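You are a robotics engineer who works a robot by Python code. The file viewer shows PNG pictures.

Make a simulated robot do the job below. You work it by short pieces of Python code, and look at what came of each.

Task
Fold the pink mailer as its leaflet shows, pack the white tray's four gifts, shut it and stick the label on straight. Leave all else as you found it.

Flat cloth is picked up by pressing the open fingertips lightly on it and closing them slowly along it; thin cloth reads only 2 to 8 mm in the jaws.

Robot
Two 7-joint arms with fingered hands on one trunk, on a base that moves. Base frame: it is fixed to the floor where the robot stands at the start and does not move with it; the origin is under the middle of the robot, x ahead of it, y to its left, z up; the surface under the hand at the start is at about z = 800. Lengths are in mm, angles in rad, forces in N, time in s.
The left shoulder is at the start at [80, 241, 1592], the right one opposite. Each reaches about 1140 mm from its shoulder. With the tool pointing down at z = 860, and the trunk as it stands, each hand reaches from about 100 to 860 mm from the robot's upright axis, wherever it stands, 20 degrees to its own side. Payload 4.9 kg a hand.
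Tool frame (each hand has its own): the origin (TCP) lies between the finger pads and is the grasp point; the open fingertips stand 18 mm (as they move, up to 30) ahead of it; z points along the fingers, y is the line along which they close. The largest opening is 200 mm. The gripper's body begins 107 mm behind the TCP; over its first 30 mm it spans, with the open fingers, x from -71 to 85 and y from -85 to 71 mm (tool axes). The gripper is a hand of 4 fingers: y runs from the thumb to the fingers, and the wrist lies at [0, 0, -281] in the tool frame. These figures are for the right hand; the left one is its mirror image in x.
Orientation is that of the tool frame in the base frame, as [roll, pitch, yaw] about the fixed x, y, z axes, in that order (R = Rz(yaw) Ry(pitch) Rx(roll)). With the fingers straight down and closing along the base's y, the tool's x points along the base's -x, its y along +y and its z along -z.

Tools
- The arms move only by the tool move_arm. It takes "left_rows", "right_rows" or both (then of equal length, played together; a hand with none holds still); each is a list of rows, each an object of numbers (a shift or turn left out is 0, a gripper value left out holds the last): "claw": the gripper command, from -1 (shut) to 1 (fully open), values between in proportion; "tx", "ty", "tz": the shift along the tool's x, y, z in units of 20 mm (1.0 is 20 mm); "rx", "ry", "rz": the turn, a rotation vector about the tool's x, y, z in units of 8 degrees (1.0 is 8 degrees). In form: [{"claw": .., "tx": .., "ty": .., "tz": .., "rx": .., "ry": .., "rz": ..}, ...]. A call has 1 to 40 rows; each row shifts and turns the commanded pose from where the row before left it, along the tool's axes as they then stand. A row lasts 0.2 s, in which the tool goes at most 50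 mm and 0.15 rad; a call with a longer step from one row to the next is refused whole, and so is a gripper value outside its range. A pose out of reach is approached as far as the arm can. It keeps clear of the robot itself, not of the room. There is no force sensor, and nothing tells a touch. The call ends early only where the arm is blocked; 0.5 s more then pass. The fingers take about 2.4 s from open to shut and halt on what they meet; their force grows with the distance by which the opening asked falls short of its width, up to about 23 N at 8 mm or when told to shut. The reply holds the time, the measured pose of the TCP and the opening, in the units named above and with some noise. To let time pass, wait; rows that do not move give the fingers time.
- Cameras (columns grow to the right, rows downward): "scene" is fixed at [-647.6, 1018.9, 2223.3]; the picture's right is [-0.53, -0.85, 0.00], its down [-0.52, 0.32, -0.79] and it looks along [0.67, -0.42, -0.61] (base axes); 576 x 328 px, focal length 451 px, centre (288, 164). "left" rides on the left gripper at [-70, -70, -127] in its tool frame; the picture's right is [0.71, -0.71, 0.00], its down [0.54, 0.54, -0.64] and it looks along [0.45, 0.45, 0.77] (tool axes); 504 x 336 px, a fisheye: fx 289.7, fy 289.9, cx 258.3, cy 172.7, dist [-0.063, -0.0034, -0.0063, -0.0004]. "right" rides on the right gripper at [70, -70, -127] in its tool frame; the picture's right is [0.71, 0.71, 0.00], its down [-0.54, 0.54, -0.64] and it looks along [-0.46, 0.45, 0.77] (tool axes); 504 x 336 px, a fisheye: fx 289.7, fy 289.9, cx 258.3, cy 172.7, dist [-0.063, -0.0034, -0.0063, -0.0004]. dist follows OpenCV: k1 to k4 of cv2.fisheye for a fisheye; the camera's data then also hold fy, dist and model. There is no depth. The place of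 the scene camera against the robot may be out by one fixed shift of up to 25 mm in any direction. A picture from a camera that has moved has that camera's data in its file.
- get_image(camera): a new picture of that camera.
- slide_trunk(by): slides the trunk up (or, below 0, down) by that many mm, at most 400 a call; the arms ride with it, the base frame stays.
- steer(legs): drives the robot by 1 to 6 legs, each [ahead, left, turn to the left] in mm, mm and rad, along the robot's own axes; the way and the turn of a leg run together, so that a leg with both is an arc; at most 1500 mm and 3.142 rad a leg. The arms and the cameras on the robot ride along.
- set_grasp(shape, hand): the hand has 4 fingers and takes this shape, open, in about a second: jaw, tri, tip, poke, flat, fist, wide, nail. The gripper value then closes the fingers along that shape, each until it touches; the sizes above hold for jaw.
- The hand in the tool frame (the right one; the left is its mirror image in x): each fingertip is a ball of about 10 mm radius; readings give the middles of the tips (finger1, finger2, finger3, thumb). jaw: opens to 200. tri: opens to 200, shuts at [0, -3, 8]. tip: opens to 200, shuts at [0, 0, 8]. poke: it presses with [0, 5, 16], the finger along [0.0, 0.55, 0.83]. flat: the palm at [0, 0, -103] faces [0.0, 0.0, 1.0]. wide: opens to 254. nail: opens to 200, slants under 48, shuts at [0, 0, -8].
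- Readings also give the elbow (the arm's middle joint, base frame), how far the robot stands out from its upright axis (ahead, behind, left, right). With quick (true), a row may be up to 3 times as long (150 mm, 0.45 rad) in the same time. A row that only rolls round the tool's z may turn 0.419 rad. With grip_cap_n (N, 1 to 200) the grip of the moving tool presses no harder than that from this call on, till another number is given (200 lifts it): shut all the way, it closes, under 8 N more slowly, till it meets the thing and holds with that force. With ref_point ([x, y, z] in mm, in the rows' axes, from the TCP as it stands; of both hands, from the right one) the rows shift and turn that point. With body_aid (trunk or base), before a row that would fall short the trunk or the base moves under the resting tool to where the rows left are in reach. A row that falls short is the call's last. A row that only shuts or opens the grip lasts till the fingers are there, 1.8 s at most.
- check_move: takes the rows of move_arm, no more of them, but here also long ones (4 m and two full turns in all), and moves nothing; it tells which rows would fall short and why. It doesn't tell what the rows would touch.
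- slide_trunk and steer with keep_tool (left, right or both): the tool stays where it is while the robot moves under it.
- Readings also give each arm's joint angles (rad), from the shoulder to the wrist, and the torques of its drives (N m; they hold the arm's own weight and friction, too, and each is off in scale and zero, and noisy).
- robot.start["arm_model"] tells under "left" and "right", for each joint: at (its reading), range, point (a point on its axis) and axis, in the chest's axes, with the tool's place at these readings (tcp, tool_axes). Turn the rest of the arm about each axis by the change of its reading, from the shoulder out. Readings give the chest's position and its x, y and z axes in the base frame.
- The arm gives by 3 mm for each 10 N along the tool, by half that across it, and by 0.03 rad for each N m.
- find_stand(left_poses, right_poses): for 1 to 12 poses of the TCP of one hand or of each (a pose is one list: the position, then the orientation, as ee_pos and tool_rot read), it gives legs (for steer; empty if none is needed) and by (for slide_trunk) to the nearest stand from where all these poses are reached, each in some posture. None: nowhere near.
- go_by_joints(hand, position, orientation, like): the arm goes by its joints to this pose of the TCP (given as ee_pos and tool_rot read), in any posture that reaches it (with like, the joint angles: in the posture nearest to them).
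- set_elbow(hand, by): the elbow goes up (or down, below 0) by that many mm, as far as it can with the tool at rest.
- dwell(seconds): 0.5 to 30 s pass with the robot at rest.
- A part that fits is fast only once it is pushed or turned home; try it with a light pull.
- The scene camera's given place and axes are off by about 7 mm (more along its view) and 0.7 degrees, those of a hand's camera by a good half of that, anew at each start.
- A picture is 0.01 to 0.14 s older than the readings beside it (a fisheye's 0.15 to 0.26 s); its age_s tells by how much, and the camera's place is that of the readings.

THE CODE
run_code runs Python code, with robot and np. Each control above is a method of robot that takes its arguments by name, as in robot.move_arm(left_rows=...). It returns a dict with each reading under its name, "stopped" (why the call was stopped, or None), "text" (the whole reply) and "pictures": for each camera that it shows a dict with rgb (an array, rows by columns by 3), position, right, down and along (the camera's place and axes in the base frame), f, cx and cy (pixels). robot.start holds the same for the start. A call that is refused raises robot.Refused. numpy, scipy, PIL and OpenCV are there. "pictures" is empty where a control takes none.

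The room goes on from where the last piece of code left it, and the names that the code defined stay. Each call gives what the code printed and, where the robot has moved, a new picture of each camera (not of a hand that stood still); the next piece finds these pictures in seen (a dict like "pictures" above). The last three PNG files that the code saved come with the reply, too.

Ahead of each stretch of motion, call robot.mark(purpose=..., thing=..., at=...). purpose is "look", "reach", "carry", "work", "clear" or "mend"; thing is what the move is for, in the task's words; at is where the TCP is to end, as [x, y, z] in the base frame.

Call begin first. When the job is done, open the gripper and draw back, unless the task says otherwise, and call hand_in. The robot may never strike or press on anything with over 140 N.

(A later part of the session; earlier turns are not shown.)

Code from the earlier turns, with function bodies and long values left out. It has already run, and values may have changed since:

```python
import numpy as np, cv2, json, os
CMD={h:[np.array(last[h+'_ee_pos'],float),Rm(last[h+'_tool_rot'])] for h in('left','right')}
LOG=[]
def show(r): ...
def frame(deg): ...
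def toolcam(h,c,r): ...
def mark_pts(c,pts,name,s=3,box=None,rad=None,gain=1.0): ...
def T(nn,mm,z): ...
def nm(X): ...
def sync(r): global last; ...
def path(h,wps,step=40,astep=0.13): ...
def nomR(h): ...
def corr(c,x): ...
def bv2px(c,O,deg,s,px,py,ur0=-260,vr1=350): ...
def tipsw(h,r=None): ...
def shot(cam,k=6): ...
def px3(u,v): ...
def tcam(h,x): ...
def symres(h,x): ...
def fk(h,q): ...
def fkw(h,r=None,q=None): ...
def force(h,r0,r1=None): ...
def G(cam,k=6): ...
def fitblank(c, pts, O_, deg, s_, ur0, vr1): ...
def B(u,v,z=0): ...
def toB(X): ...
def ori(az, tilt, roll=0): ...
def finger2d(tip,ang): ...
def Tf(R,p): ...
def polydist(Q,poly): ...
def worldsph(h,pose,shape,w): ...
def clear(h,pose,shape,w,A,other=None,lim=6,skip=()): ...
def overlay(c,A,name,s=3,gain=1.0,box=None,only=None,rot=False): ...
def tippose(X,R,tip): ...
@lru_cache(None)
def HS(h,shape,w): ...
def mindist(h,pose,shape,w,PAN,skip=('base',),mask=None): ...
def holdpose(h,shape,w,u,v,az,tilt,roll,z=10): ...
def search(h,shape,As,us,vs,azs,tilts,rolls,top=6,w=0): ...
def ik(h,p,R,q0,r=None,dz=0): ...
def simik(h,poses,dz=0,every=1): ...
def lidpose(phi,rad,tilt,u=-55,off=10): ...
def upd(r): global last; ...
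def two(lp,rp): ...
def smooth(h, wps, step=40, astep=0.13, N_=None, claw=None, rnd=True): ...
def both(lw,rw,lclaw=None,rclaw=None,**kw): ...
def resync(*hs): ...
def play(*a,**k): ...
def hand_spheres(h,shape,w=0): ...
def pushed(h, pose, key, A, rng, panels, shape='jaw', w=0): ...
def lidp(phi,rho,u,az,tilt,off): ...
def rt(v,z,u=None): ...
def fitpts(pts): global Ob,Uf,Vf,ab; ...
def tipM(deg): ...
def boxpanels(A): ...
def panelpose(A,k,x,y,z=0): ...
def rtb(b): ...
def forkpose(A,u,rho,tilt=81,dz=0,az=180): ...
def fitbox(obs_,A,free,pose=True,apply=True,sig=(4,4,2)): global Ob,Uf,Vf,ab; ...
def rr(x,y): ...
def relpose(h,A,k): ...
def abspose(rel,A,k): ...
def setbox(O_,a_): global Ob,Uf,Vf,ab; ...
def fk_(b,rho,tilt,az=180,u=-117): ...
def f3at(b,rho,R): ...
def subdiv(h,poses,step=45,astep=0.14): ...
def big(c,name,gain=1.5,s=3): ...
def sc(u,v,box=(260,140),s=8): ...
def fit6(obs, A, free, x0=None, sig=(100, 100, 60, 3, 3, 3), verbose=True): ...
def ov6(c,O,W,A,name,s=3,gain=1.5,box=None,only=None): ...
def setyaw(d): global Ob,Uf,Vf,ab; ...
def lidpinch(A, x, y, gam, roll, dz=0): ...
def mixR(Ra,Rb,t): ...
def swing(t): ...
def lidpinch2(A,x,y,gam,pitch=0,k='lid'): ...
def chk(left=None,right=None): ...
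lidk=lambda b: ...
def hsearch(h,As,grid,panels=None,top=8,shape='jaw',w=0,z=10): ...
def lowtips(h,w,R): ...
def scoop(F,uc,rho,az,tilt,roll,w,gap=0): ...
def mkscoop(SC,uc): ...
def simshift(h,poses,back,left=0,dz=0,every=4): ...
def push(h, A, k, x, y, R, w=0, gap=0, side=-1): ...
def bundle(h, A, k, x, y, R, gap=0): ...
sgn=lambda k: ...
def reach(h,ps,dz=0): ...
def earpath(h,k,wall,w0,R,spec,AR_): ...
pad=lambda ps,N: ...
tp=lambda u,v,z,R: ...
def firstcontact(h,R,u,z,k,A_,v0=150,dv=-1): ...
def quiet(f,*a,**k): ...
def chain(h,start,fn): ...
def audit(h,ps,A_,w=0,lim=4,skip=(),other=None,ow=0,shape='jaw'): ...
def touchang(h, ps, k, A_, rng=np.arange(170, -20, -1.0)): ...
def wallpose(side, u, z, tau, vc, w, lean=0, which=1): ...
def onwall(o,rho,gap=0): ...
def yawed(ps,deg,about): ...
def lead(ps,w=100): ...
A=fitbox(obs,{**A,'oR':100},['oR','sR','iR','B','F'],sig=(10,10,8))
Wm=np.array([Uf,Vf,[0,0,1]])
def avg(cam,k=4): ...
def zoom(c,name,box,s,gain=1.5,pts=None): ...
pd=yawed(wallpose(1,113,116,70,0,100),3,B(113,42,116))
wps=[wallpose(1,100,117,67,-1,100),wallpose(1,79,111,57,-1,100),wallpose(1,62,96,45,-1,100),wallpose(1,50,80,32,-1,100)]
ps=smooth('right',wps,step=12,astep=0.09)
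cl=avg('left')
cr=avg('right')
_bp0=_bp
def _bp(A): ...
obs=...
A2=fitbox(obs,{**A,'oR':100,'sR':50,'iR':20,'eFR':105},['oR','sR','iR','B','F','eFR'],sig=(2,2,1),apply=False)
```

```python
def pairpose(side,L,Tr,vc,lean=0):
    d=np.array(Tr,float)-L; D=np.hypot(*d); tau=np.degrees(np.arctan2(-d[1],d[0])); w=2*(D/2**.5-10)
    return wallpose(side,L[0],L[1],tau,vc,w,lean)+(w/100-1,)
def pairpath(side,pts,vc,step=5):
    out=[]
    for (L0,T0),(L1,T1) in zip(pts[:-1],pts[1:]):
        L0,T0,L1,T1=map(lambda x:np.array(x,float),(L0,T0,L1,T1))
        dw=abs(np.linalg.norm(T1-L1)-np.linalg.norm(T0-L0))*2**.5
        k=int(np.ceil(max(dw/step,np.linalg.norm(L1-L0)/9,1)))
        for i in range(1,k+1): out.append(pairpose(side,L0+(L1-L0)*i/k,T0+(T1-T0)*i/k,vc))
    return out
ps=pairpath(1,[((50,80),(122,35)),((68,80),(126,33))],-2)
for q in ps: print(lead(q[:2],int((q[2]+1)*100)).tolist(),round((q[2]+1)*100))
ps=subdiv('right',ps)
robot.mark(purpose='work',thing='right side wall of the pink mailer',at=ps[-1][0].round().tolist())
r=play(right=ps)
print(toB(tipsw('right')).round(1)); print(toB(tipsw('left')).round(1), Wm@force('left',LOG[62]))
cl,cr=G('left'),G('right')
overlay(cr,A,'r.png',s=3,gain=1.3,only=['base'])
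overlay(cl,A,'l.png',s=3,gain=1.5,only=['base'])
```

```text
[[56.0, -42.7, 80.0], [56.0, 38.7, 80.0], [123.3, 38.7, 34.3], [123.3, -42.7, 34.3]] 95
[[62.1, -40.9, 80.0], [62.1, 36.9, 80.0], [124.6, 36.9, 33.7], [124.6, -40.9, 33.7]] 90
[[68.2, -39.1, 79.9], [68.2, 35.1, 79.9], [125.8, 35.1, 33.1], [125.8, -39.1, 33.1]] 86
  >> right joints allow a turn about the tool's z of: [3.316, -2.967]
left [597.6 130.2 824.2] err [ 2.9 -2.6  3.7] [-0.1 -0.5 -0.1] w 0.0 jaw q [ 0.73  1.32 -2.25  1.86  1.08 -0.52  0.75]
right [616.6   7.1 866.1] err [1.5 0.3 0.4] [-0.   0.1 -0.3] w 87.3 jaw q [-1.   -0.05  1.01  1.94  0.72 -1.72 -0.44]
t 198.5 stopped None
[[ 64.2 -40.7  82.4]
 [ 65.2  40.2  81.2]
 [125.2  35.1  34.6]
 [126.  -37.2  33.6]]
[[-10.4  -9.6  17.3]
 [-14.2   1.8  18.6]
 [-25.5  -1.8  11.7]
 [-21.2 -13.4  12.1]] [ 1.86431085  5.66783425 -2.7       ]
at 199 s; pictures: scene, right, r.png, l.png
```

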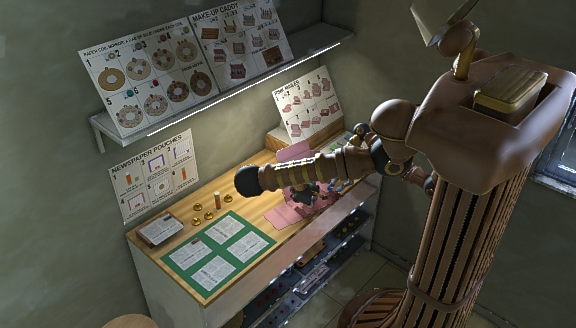

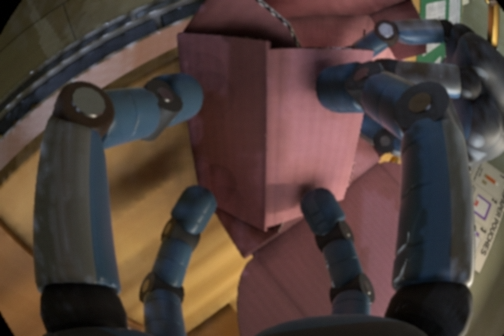

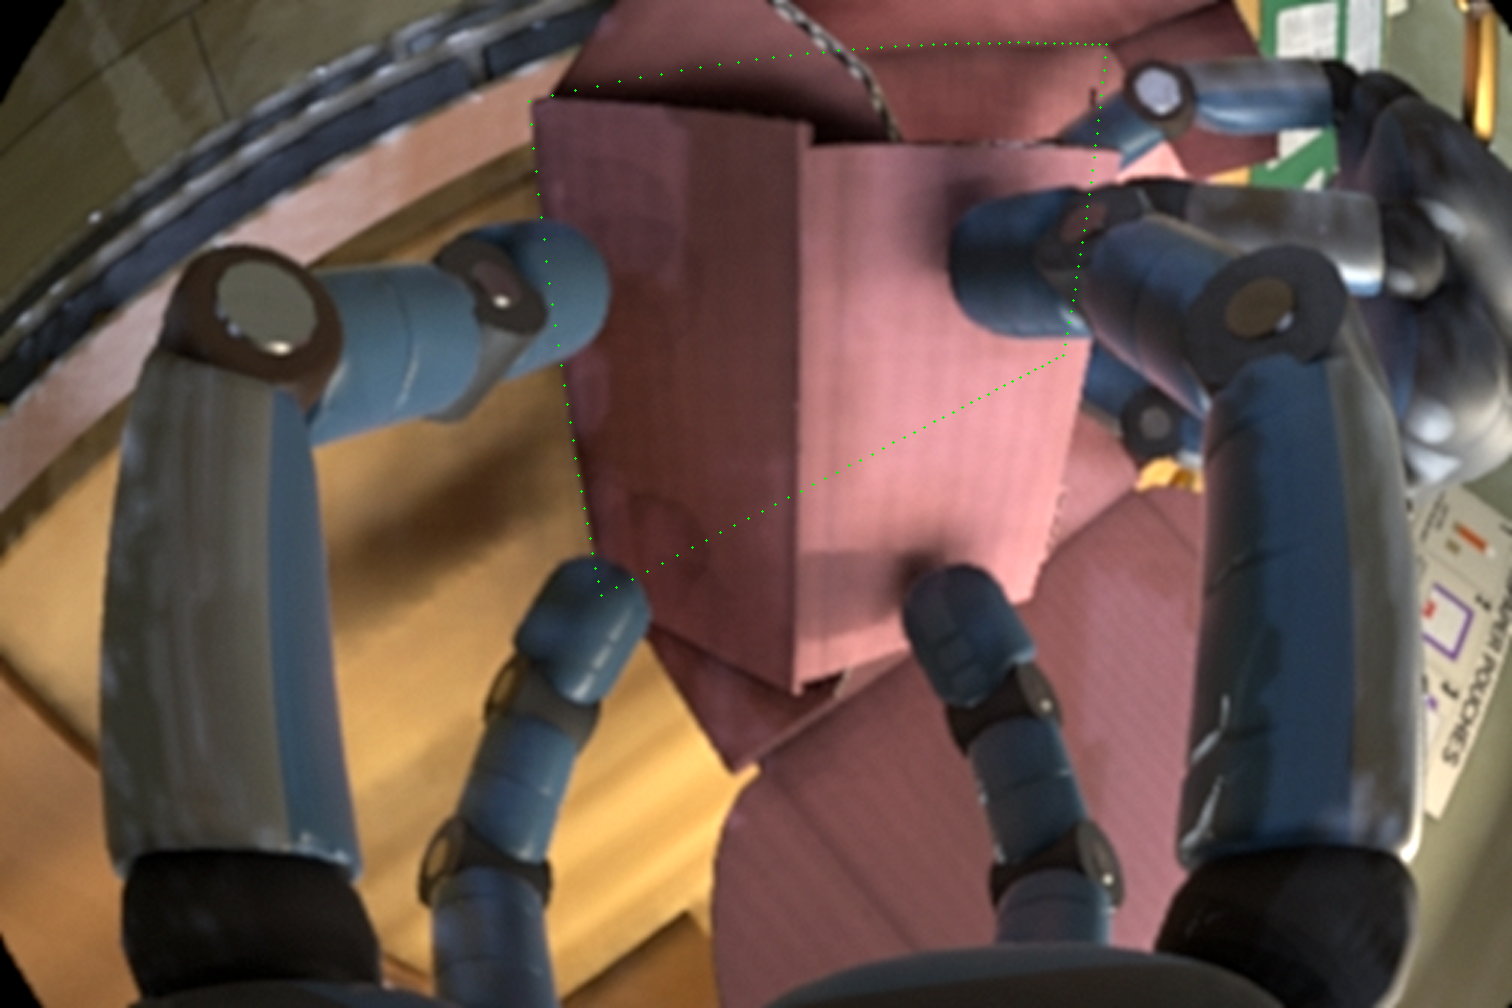

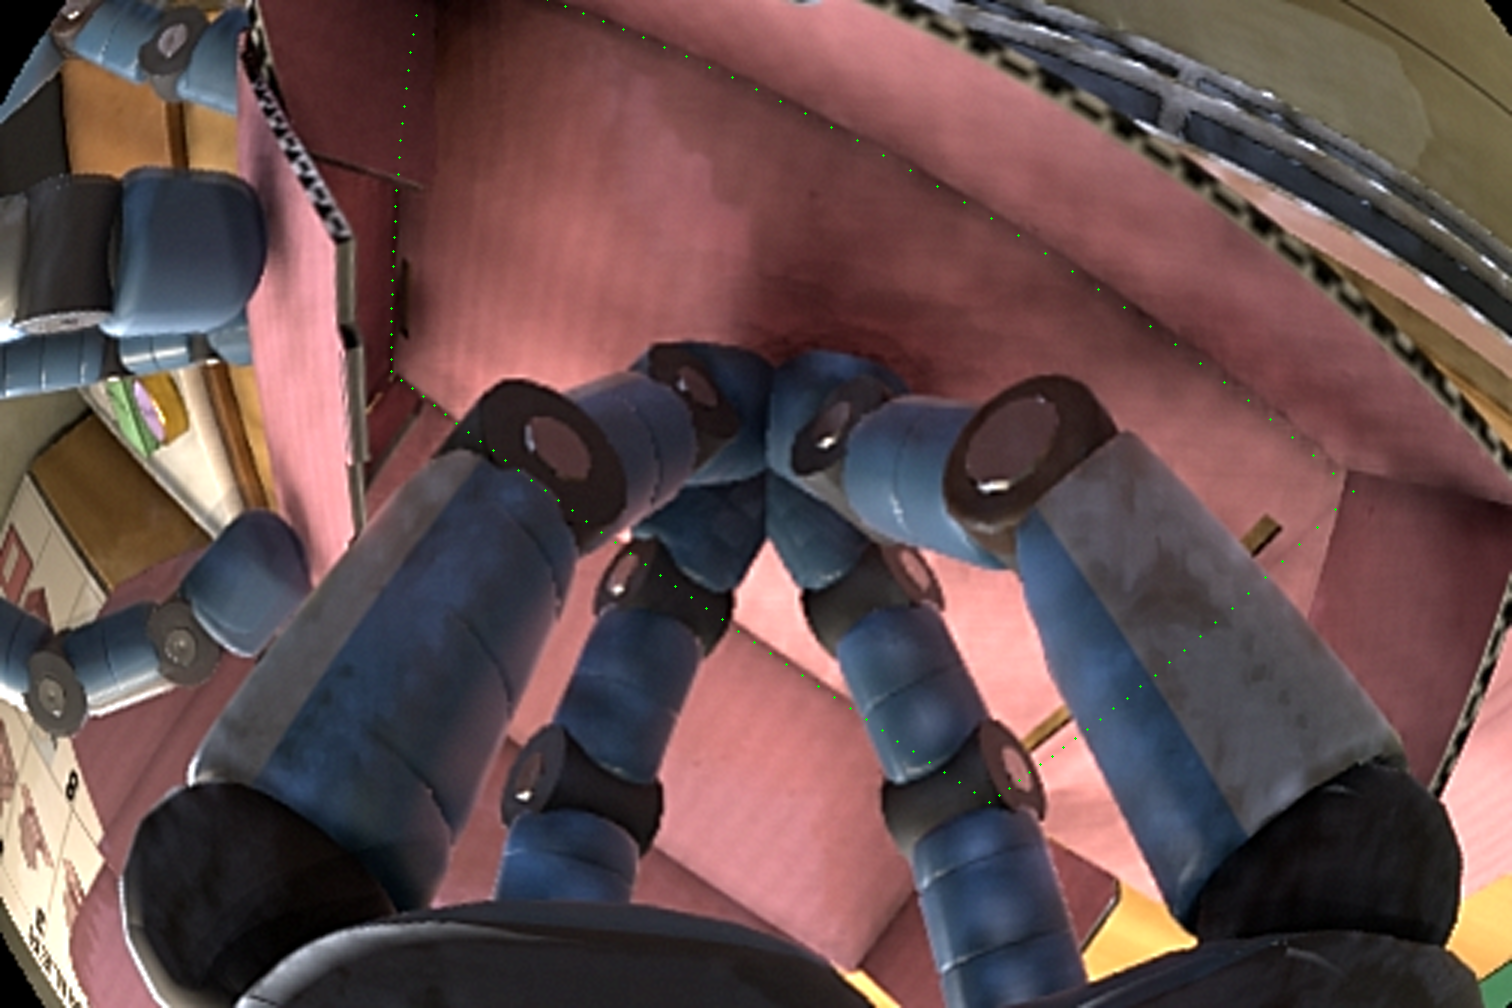

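```python
ps=[pairpose(1,L,Tr,-2) for L,Tr in[((60,78),(124,32)),((53,73),(124,31)),((50,66),(124,30)),((50,59),(124,30))]]
for q in ps: print(lead(q[:2],int((q[2]+1)*100)).tolist(),round((q[2]+1)*100), clear('right',q[:2],'jaw',int((q[2]+1)*100),A2,other=('left',CMD['left'],'jaw',0),lim=6,skip=('iR','sR','oR')))
ps=subdiv('right',ps,astep=0.09)
robot.mark(purpose='work',thing='right side wall of the pink mailer',at=ps[-1][0].round().tolist())
r=play(right=ps)
print(toB(tipsw('right')).round(1)); print(toB(tipsw('left')).round(1), Wm@force('left',LOG[62]))
cl,cr=G('left'),G('right')
overlay(cr,A,'r.png',s=3,gain=1.3,only=['base'])
overlay(cl,A,'l.png',s=3,gain=1.5,only=['base'])
```

```text
[[60.1, -41.2, 77.9], [60.1, 37.2, 77.9], [123.9, 37.2, 32.1], [123.9, -41.2, 32.1]] 91 [('eBR', 'f3tip', 5)]
[[53.2, -43.0, 72.9], [53.2, 39.0, 72.9], [123.8, 39.0, 31.1], [123.8, -43.0, 31.1]] 97 [('eBR', 'f3tip', 5)]
[[50.1, -43.0, 65.9], [50.1, 39.0, 65.9], [123.9, 39.0, 30.1], [123.9, -43.0, 30.1]] 96 [('eBR', 'f3tip', 5)]
[[50.1, -41.6, 58.9], [50.1, 37.6, 58.9], [123.9, 37.6, 30.1], [123.9, -41.6, 30.1]] 92 [('eFR', 'f1tip', 4), ('eFR', 'f1d', 5), ('eBR', 'f3tip', 5)]
  >> right joints allow a turn about the tool's z of: [5.061, -2.618]
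left [597.5 130.3 824.2] err [ 2.8 -2.5  3.7] [-0.2 -0.4 -0.2] w 0.0 jaw q [ 0.73  1.32 -2.25  1.86  1.08 -0.52  0.75]
right [614.3  21.7 854.3] err [ 0.2  2.9 -0.6] [0.4 0.1 0.1] w 91.9 jaw q [-1.05  0.05  0.94  1.95  0.34 -1.85 -0.39]
t 200.0 stopped None
[[ 46.7 -42.6  59.7]
 [ 46.4  38.9  58.4]
 [119.1  35.9  28.8]
 [120.2 -40.3  30.1]]
[[-10.5  -9.8  17.4]
 [-14.3   1.6  18.6]
 [-25.6  -1.9  11.7]
 [-21.3 -13.5  12.1]] [ 1.64879676  5.48465762 -0.2       ]
at 200 s; pictures: scene, right, r.png, l.png
```

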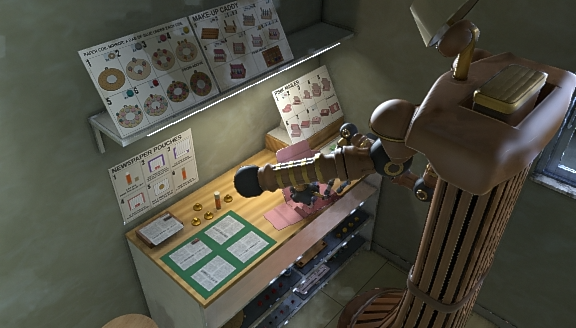

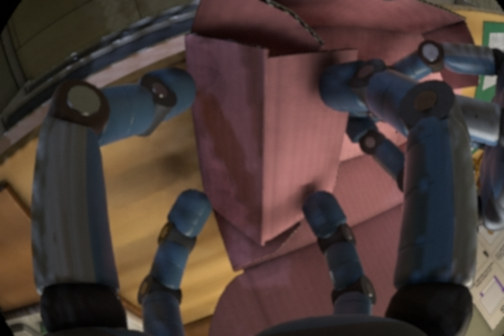

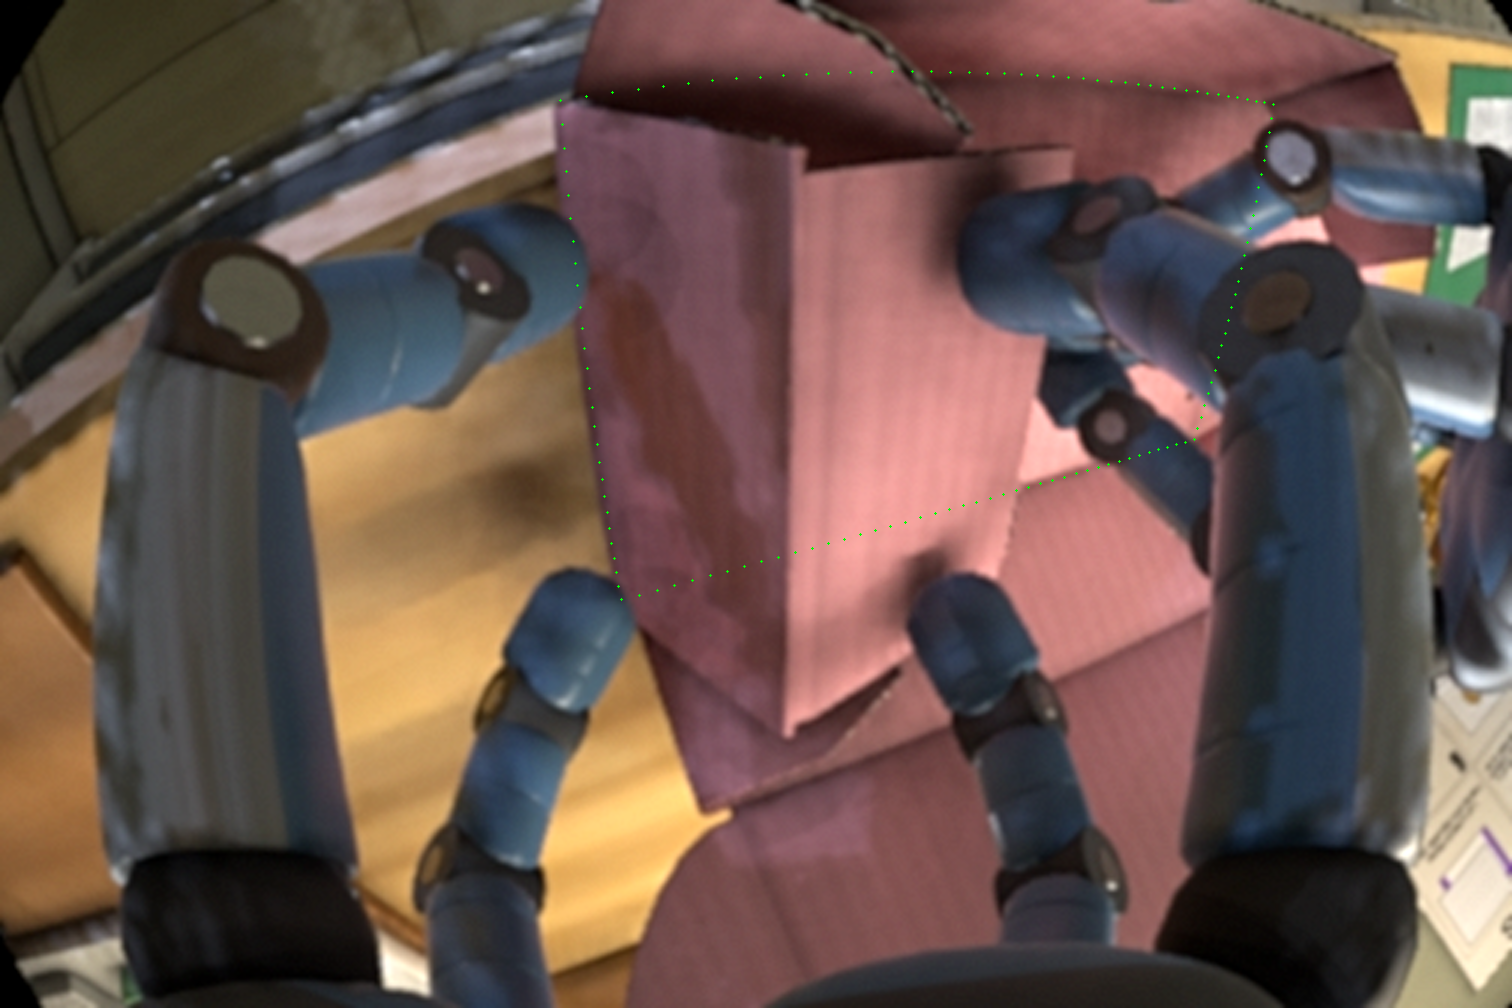

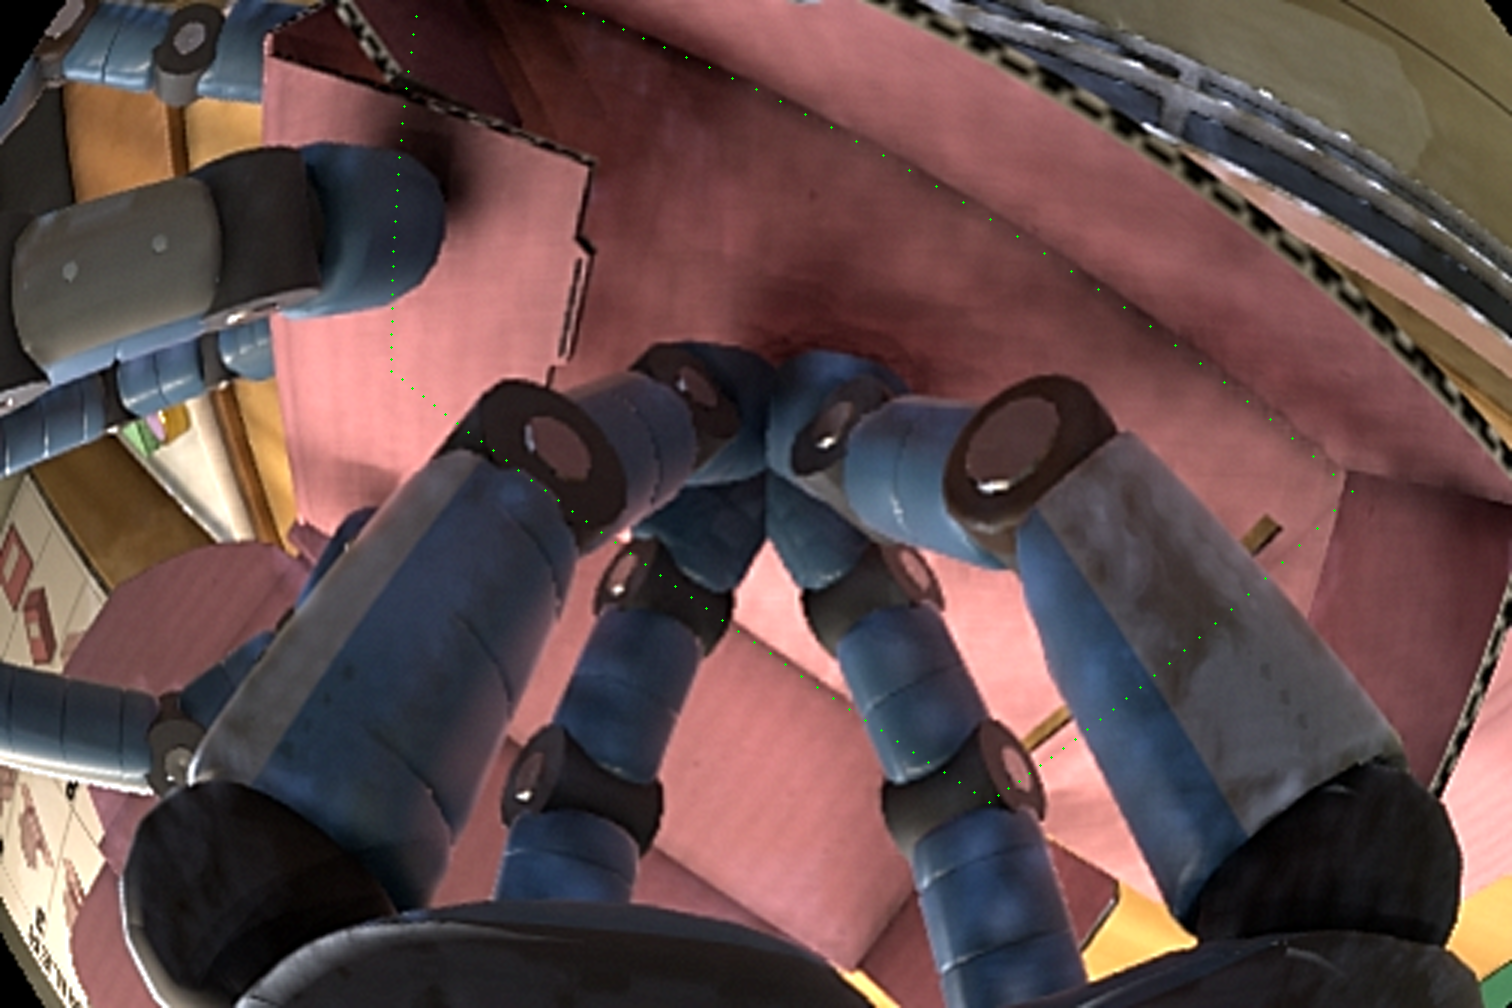

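```python
cl=avg('left'); cr=avg('right')
obs=[(cl,('base',-102.4,-49),(1275,522)),(cl,('base',-102.4,21.5),(1067,713)),(cl,('base',-106,-67.5),(1347,473)),(cl,('iR',64,61),(592,162)),(cl,('eFR',44,63),(400,80)),
(cr,('oR',68,62.5),(800,147)),(cr,('oR',-68,62.5),(790,737)),(cr,('oR',68,0),(560,103)),(cr,('B',106,63.5),(702,812)),(cr,('iR',64,61),(1072,147)),(cl,('oR',68,62.5),(268,38)),(cr,('eFR',44,63),(968,131)),(cr,('eFR',57,35),(878,42)),(cr,('F',106,63.5),(1395,62)),(cr,('eBR',-57,35),(835,752))]
A2=fitbox(obs,{**A,'oR':112,'sR':50,'iR':40,'eFR':135,'eBR':135},['oR','sR','iR','B','F','eFR','eBR'],sig=(2,2,1),apply=False)
overlay(cr,A2,'r.png',s=3,gain=1.5,only=['oR','sR','iR','F','B','eFR','eBR'])
overlay(cl,A2,'l.png',s=3,gain=1.8,only=['oR','sR','iR','F','eFR'])
zoom(cl,'z.png',(70,0,210,80),10,2.2)
```

```text
d [-0.4  0.   0.5] {'oR': 113.7, 'sR': 53.7, 'iR': 29.1, 'B': 62.1, 'F': 57.4, 'eFR': 154.0, 'eBR': 164.3} res [-1.7, 1.4, -0.1, 0.3, -0.9, 0.4, -0.9, -0.2, -0.2, 1.0, -0.5, 0.2, -0.0, -1.3, -0.1, -0.1, 2.4, 1.2, 0.6, -2.9, -0.2, 1.7, 1.4, -0.5, -3.1, -1.2, 4.8, -0.6, -1.8, -0.6]
[616.2 -52.6 803. ] 4.64
at 200 s; pictures: r.png, l.png, z.png
```

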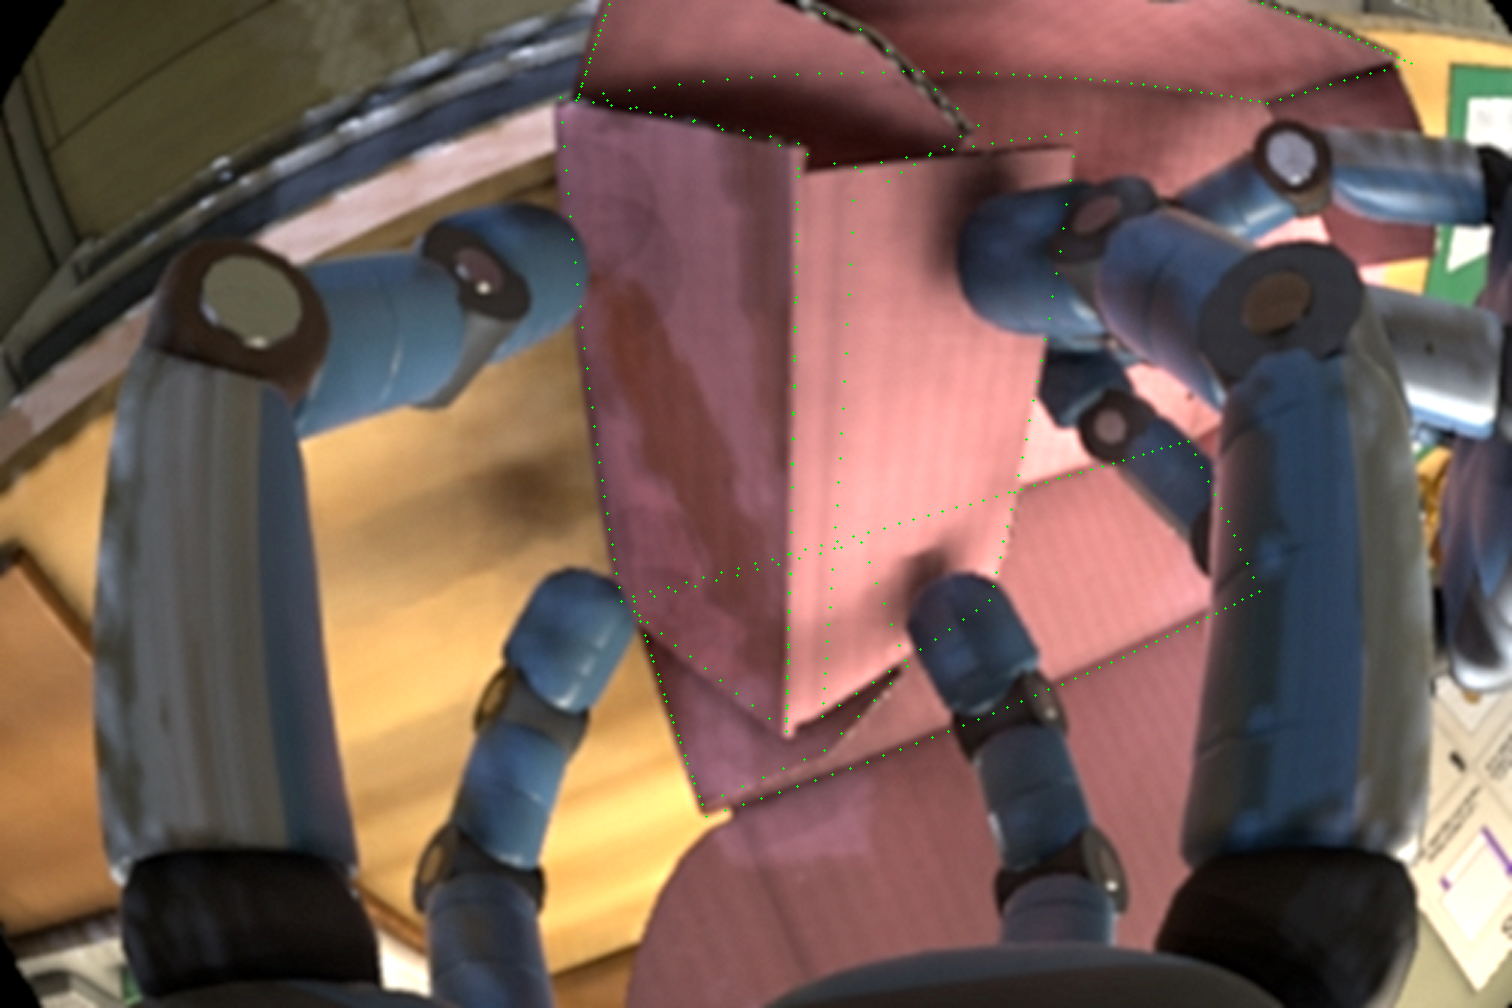

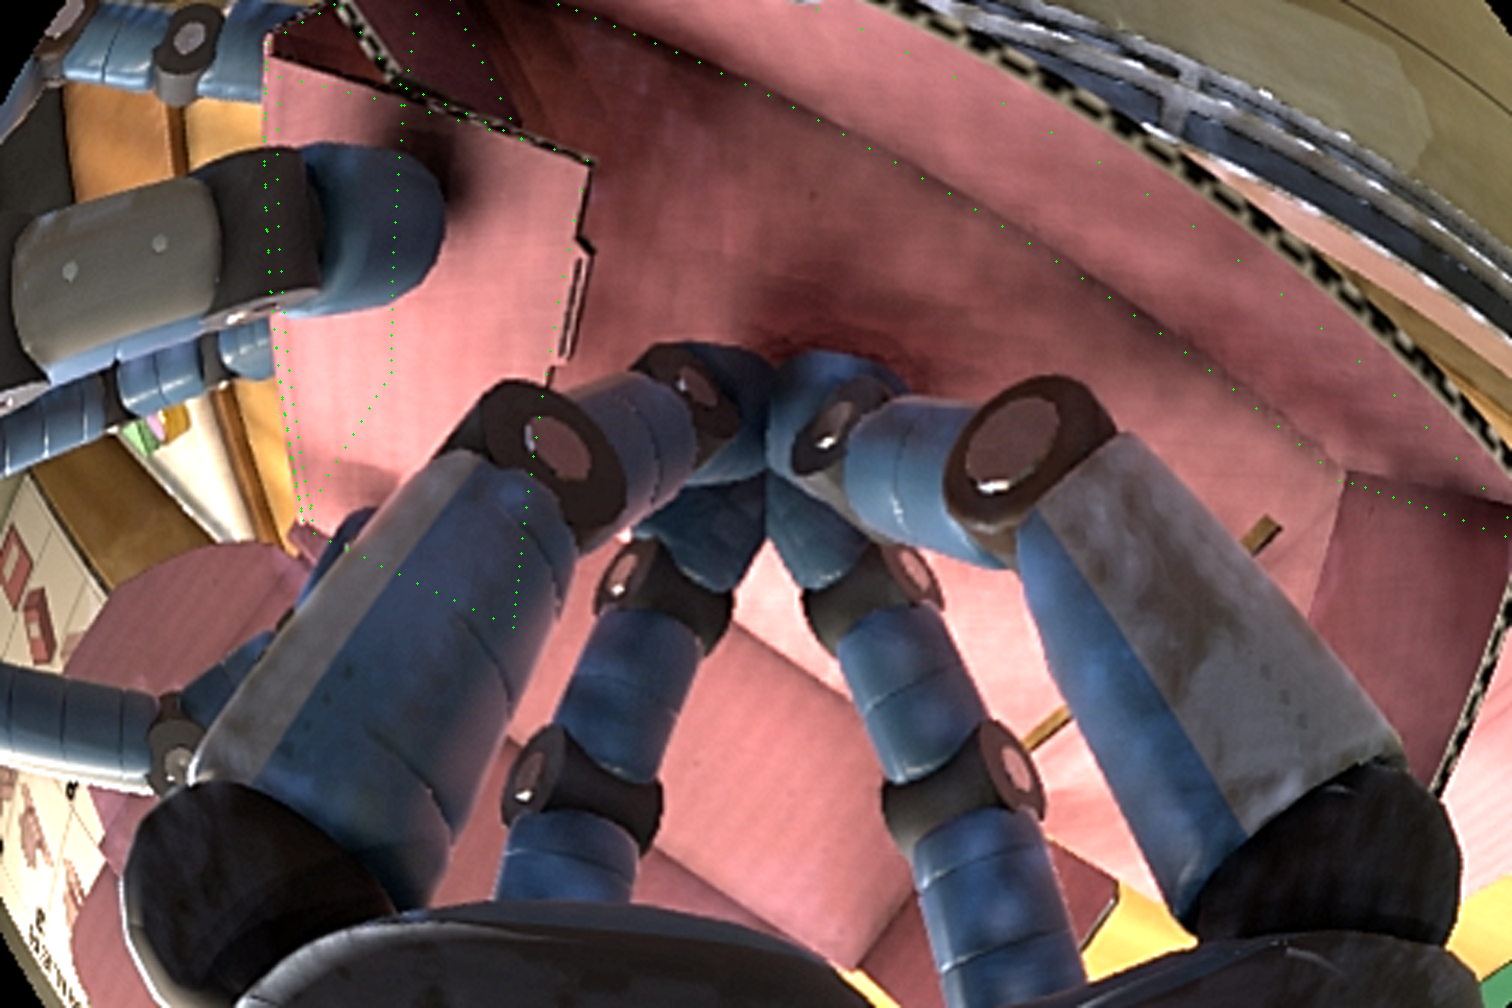

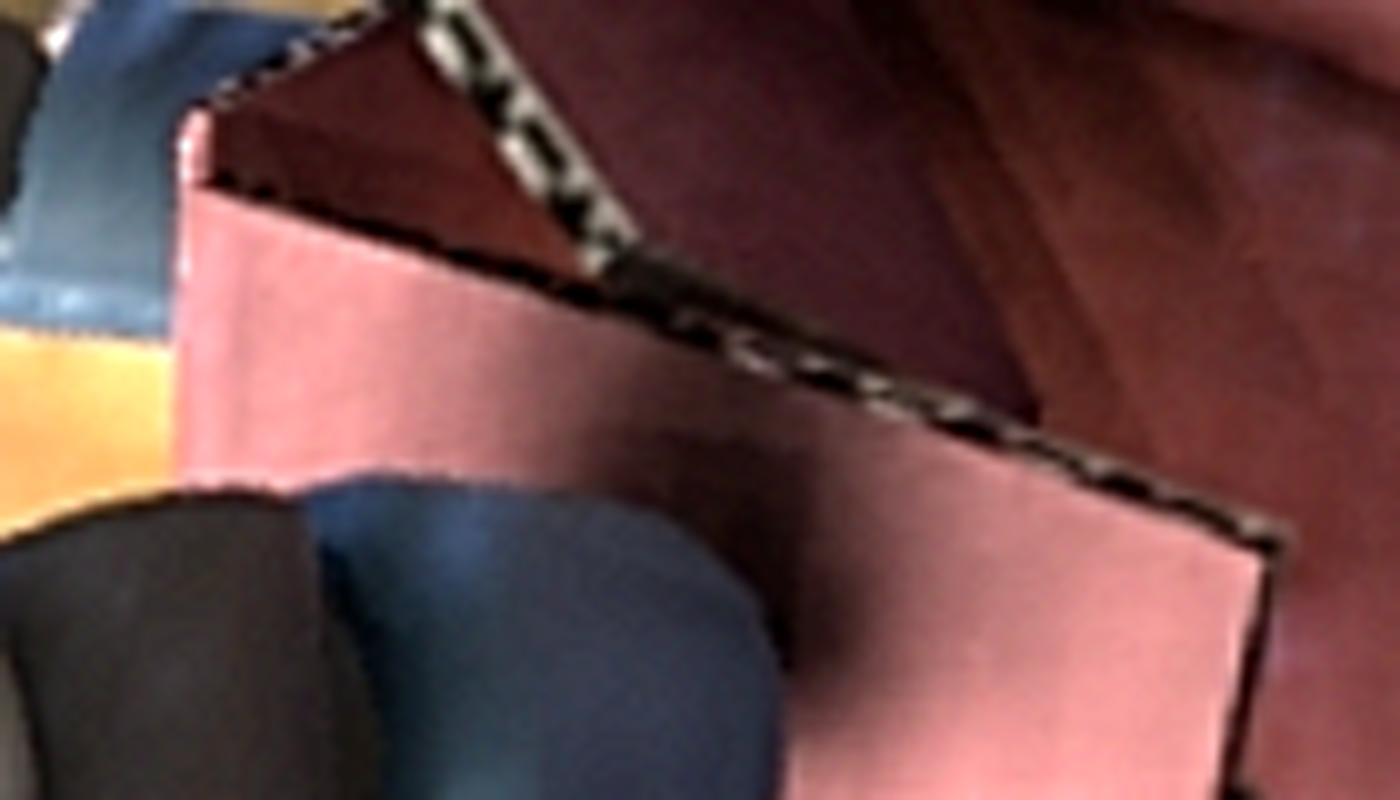

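```python
wps=[pairpose(1,L,Tr,-1)[:2] for L,Tr in[((51,74),(124,31)),((62,91),(124,33)),((78,103),(125,33))]]
ps=smooth('right',wps,step=12,astep=0.12,claw=0.0)
robot.mark(purpose='mend',thing='right side wall and ears of the pink mailer',at=ps[-1][0].round().tolist())
r=play(right=ps)
print(toB(tipsw('right')).round(1)); print(toB(tipsw('left')).round(1), Wm@force('left',LOG[62]))
cl,cr=G('left'),G('right')
overlay(cr,A,'r.png',s=3,gain=1.3,only=['base'])
overlay(cl,A,'l.png',s=3,gain=1.5,only=['base'])
```

```text
>> right joints allow a turn about the tool's z of: [3.491, -2.443]
left [597.5 130.2 824.2] err [ 2.8 -2.6  3.7] [-0.2 -0.3 -0.2] w 0.0 jaw q [ 0.73  1.32 -2.25  1.86  1.08 -0.52  0.75]
right [617.4   1.2 873.1] err [ 0.9  0.4 -2.4] [ 0.2  0.1 -0. ] w 100.1 jaw q [-0.96 -0.12  1.06  1.83  1.08 -1.6  -0.57]
t 201.6 stopped None
[[ 77.  -42.2 101.4]
 [ 77.8  42.5 100.2]
 [123.9  42.   30.9]
 [125.2 -43.1  30.3]]
[[-10.4  -9.8  17.3]
 [-14.2   1.6  18.6]
 [-25.5  -1.9  11.7]
 [-21.2 -13.6  12.1]] [1.52210713 2.68573824 0.1       ]
at 202 s; pictures: scene, right, r.png, l.png
```

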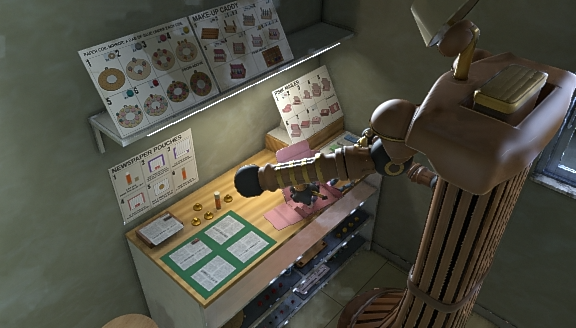

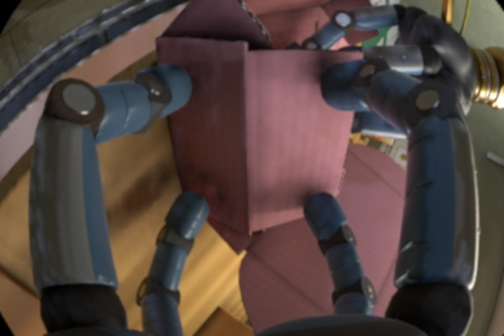

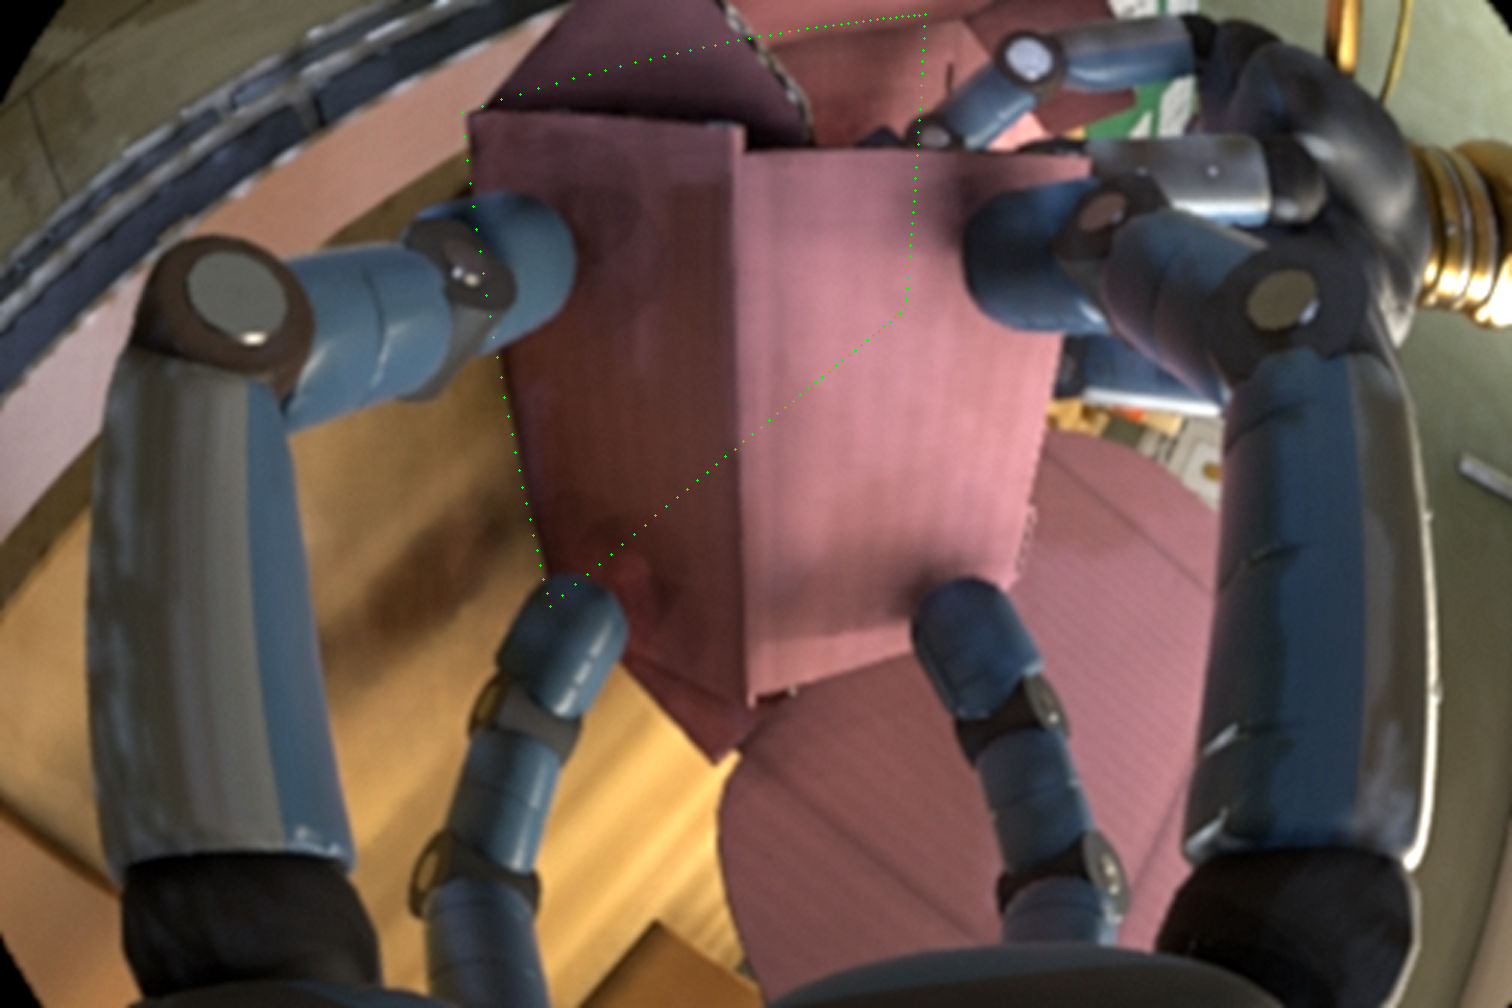

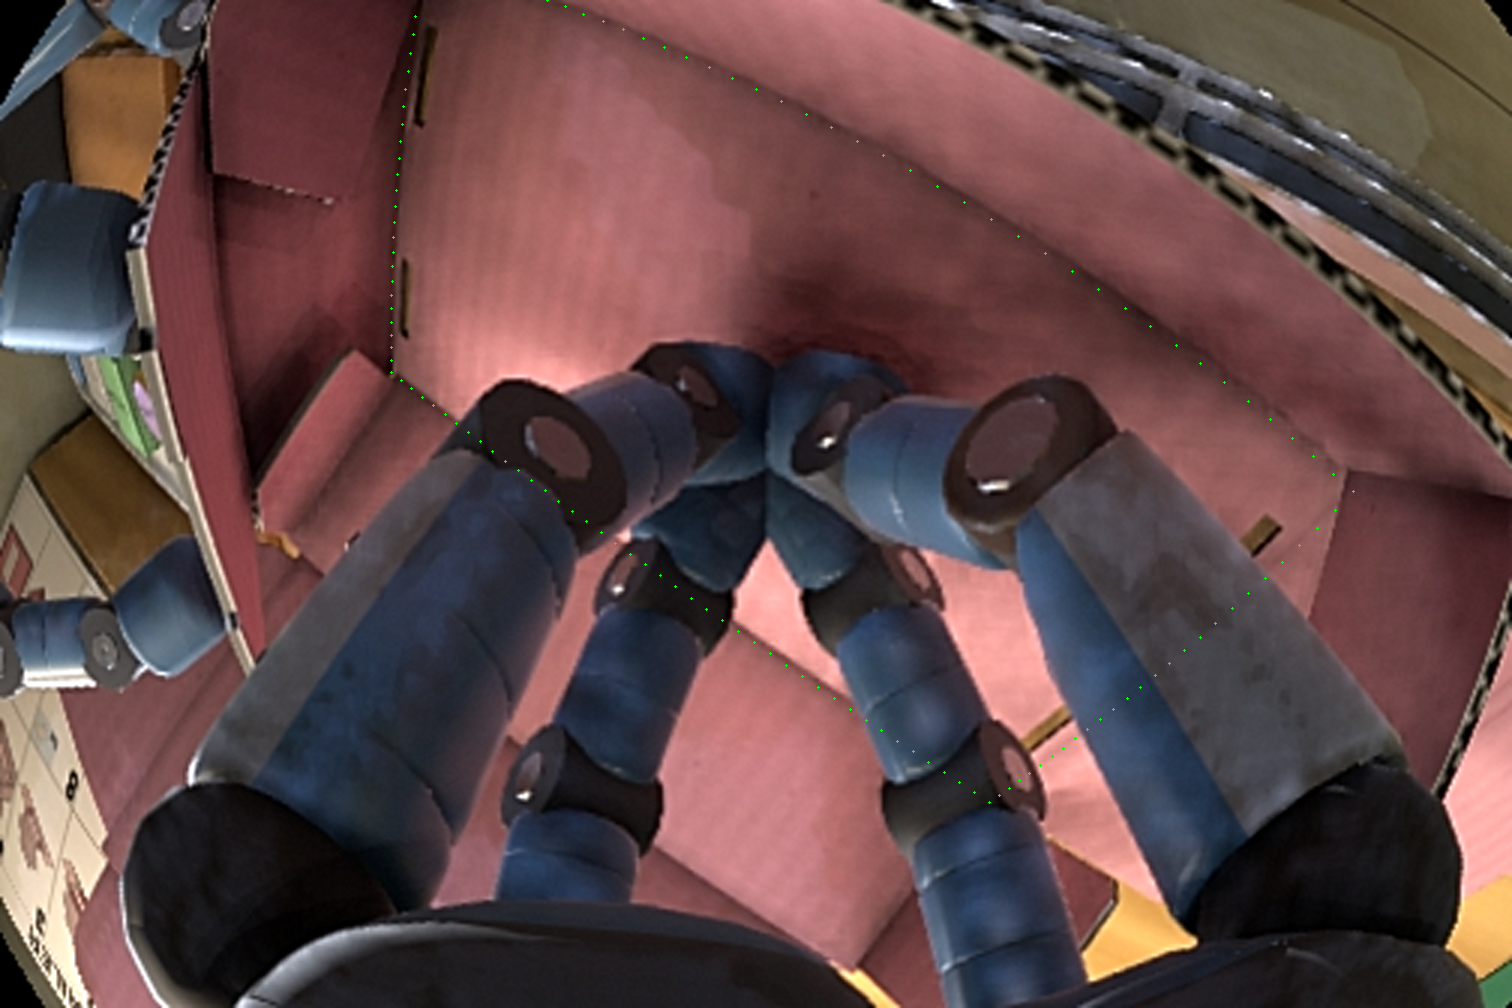

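```python
cl=avg('left'); cr=avg('right')
obs=[(cl,('base',106,67.5),(397,374)),(cl,('base',102.4,-49),(432,27)),(cl,('base',102.4,-21.5),(420,125)),(cl,('base',102.4,21.5),(406,260)),(cl,('base',102.4,49),(404,337)),
(cl,('base',-102.4,-49),(1275,522)),(cl,('base',-102.4,21.5),(1067,713)),(cl,('base',-106,-67.5),(1347,473)),(cl,('iR',64,61),(140,238)),(cl,('eFR',44,63),(215,174)),(cl,('eFR',7.6,64),(333,202)),(cl,('eBR',-7.6,64),(352,348)),(cl,('eBR',-44,63),(258,490)),
(cr,('oR',68,62.5),(742,125)),(cr,('oR',-68,62.5),(750,707)),(cr,('oR',68,0),(472,116)),(cr,('B',106,63.5),(716,763)),(cr,('iR',64,61),(1088,157)),(cr,('base',-106,-67.5),(960,20)),(cl,('eBL',7.6,64),(1118,880))]
A=fitbox(obs,{**A,'oR':97,'sR':30,'iR':15,'eFR':105,'eBR':105},['oR','sR','iR','B','F','eFR','eBR','eBL'],sig=(2,2,1),apply=True)
overlay(cl,A,'l.png',s=3,gain=1.5)
for w in (200,160,120,93,60,30,0):
    r_=10+w/2; J=finger2d((r_,8),float(np.interp(w,[0,80,200],[32,35,0]))); print(w,np.round(J).tolist())
```

```text
d [-0.6 -0.4 -0.1] {'oR': 93.7, 'sR': 39.5, 'iR': 12.9, 'B': 59.9, 'F': 53.1, 'eFR': 112.2, 'eBR': 111.7, 'eBL': 70.0} res [0.5, 0.9, 0.3, 1.2, 0.1, 1.1, 0.9, 1.1, 0.7, 0.3, -1.5, 2.2, -0.4, 0.6, -0.7, 1.4, -3.1, 1.0, -0.1, -0.6, 0.1, 1.8, 0.0, 1.8, 1.6, -3.5, -1.6, -0.6, -1.2, -2.5, -1.6, -1.9, 2.3, -1.8, -2.0, -4.9, -15.3, -2.5, -2.0, 2.9]
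[615.9 -52.  803. ] 4.56
200 [[55.0, -122.0], [90.0, -57.0], [110.0, -19.0], [110.0, 8.0]]
160 [[55.0, -122.0], [95.0, -59.0], [95.0, -18.0], [90.0, 8.0]]
120 [[55.0, -122.0], [90.0, -57.0], [81.0, -17.0], [70.0, 8.0]]
93 [[55.0, -122.0], [84.0, -54.0], [70.0, -15.0], [56.0, 8.0]]
60 [[55.0, -122.0], [74.0, -51.0], [55.0, -14.0], [40.0, 8.0]]
30 [[55.0, -122.0], [63.0, -48.0], [40.0, -15.0], [25.0, 8.0]]
0 [[55.0, -122.0], [48.0, -48.0], [24.0, -15.0], [10.0, 8.0]]
at 202 s; pictures: l.png
```

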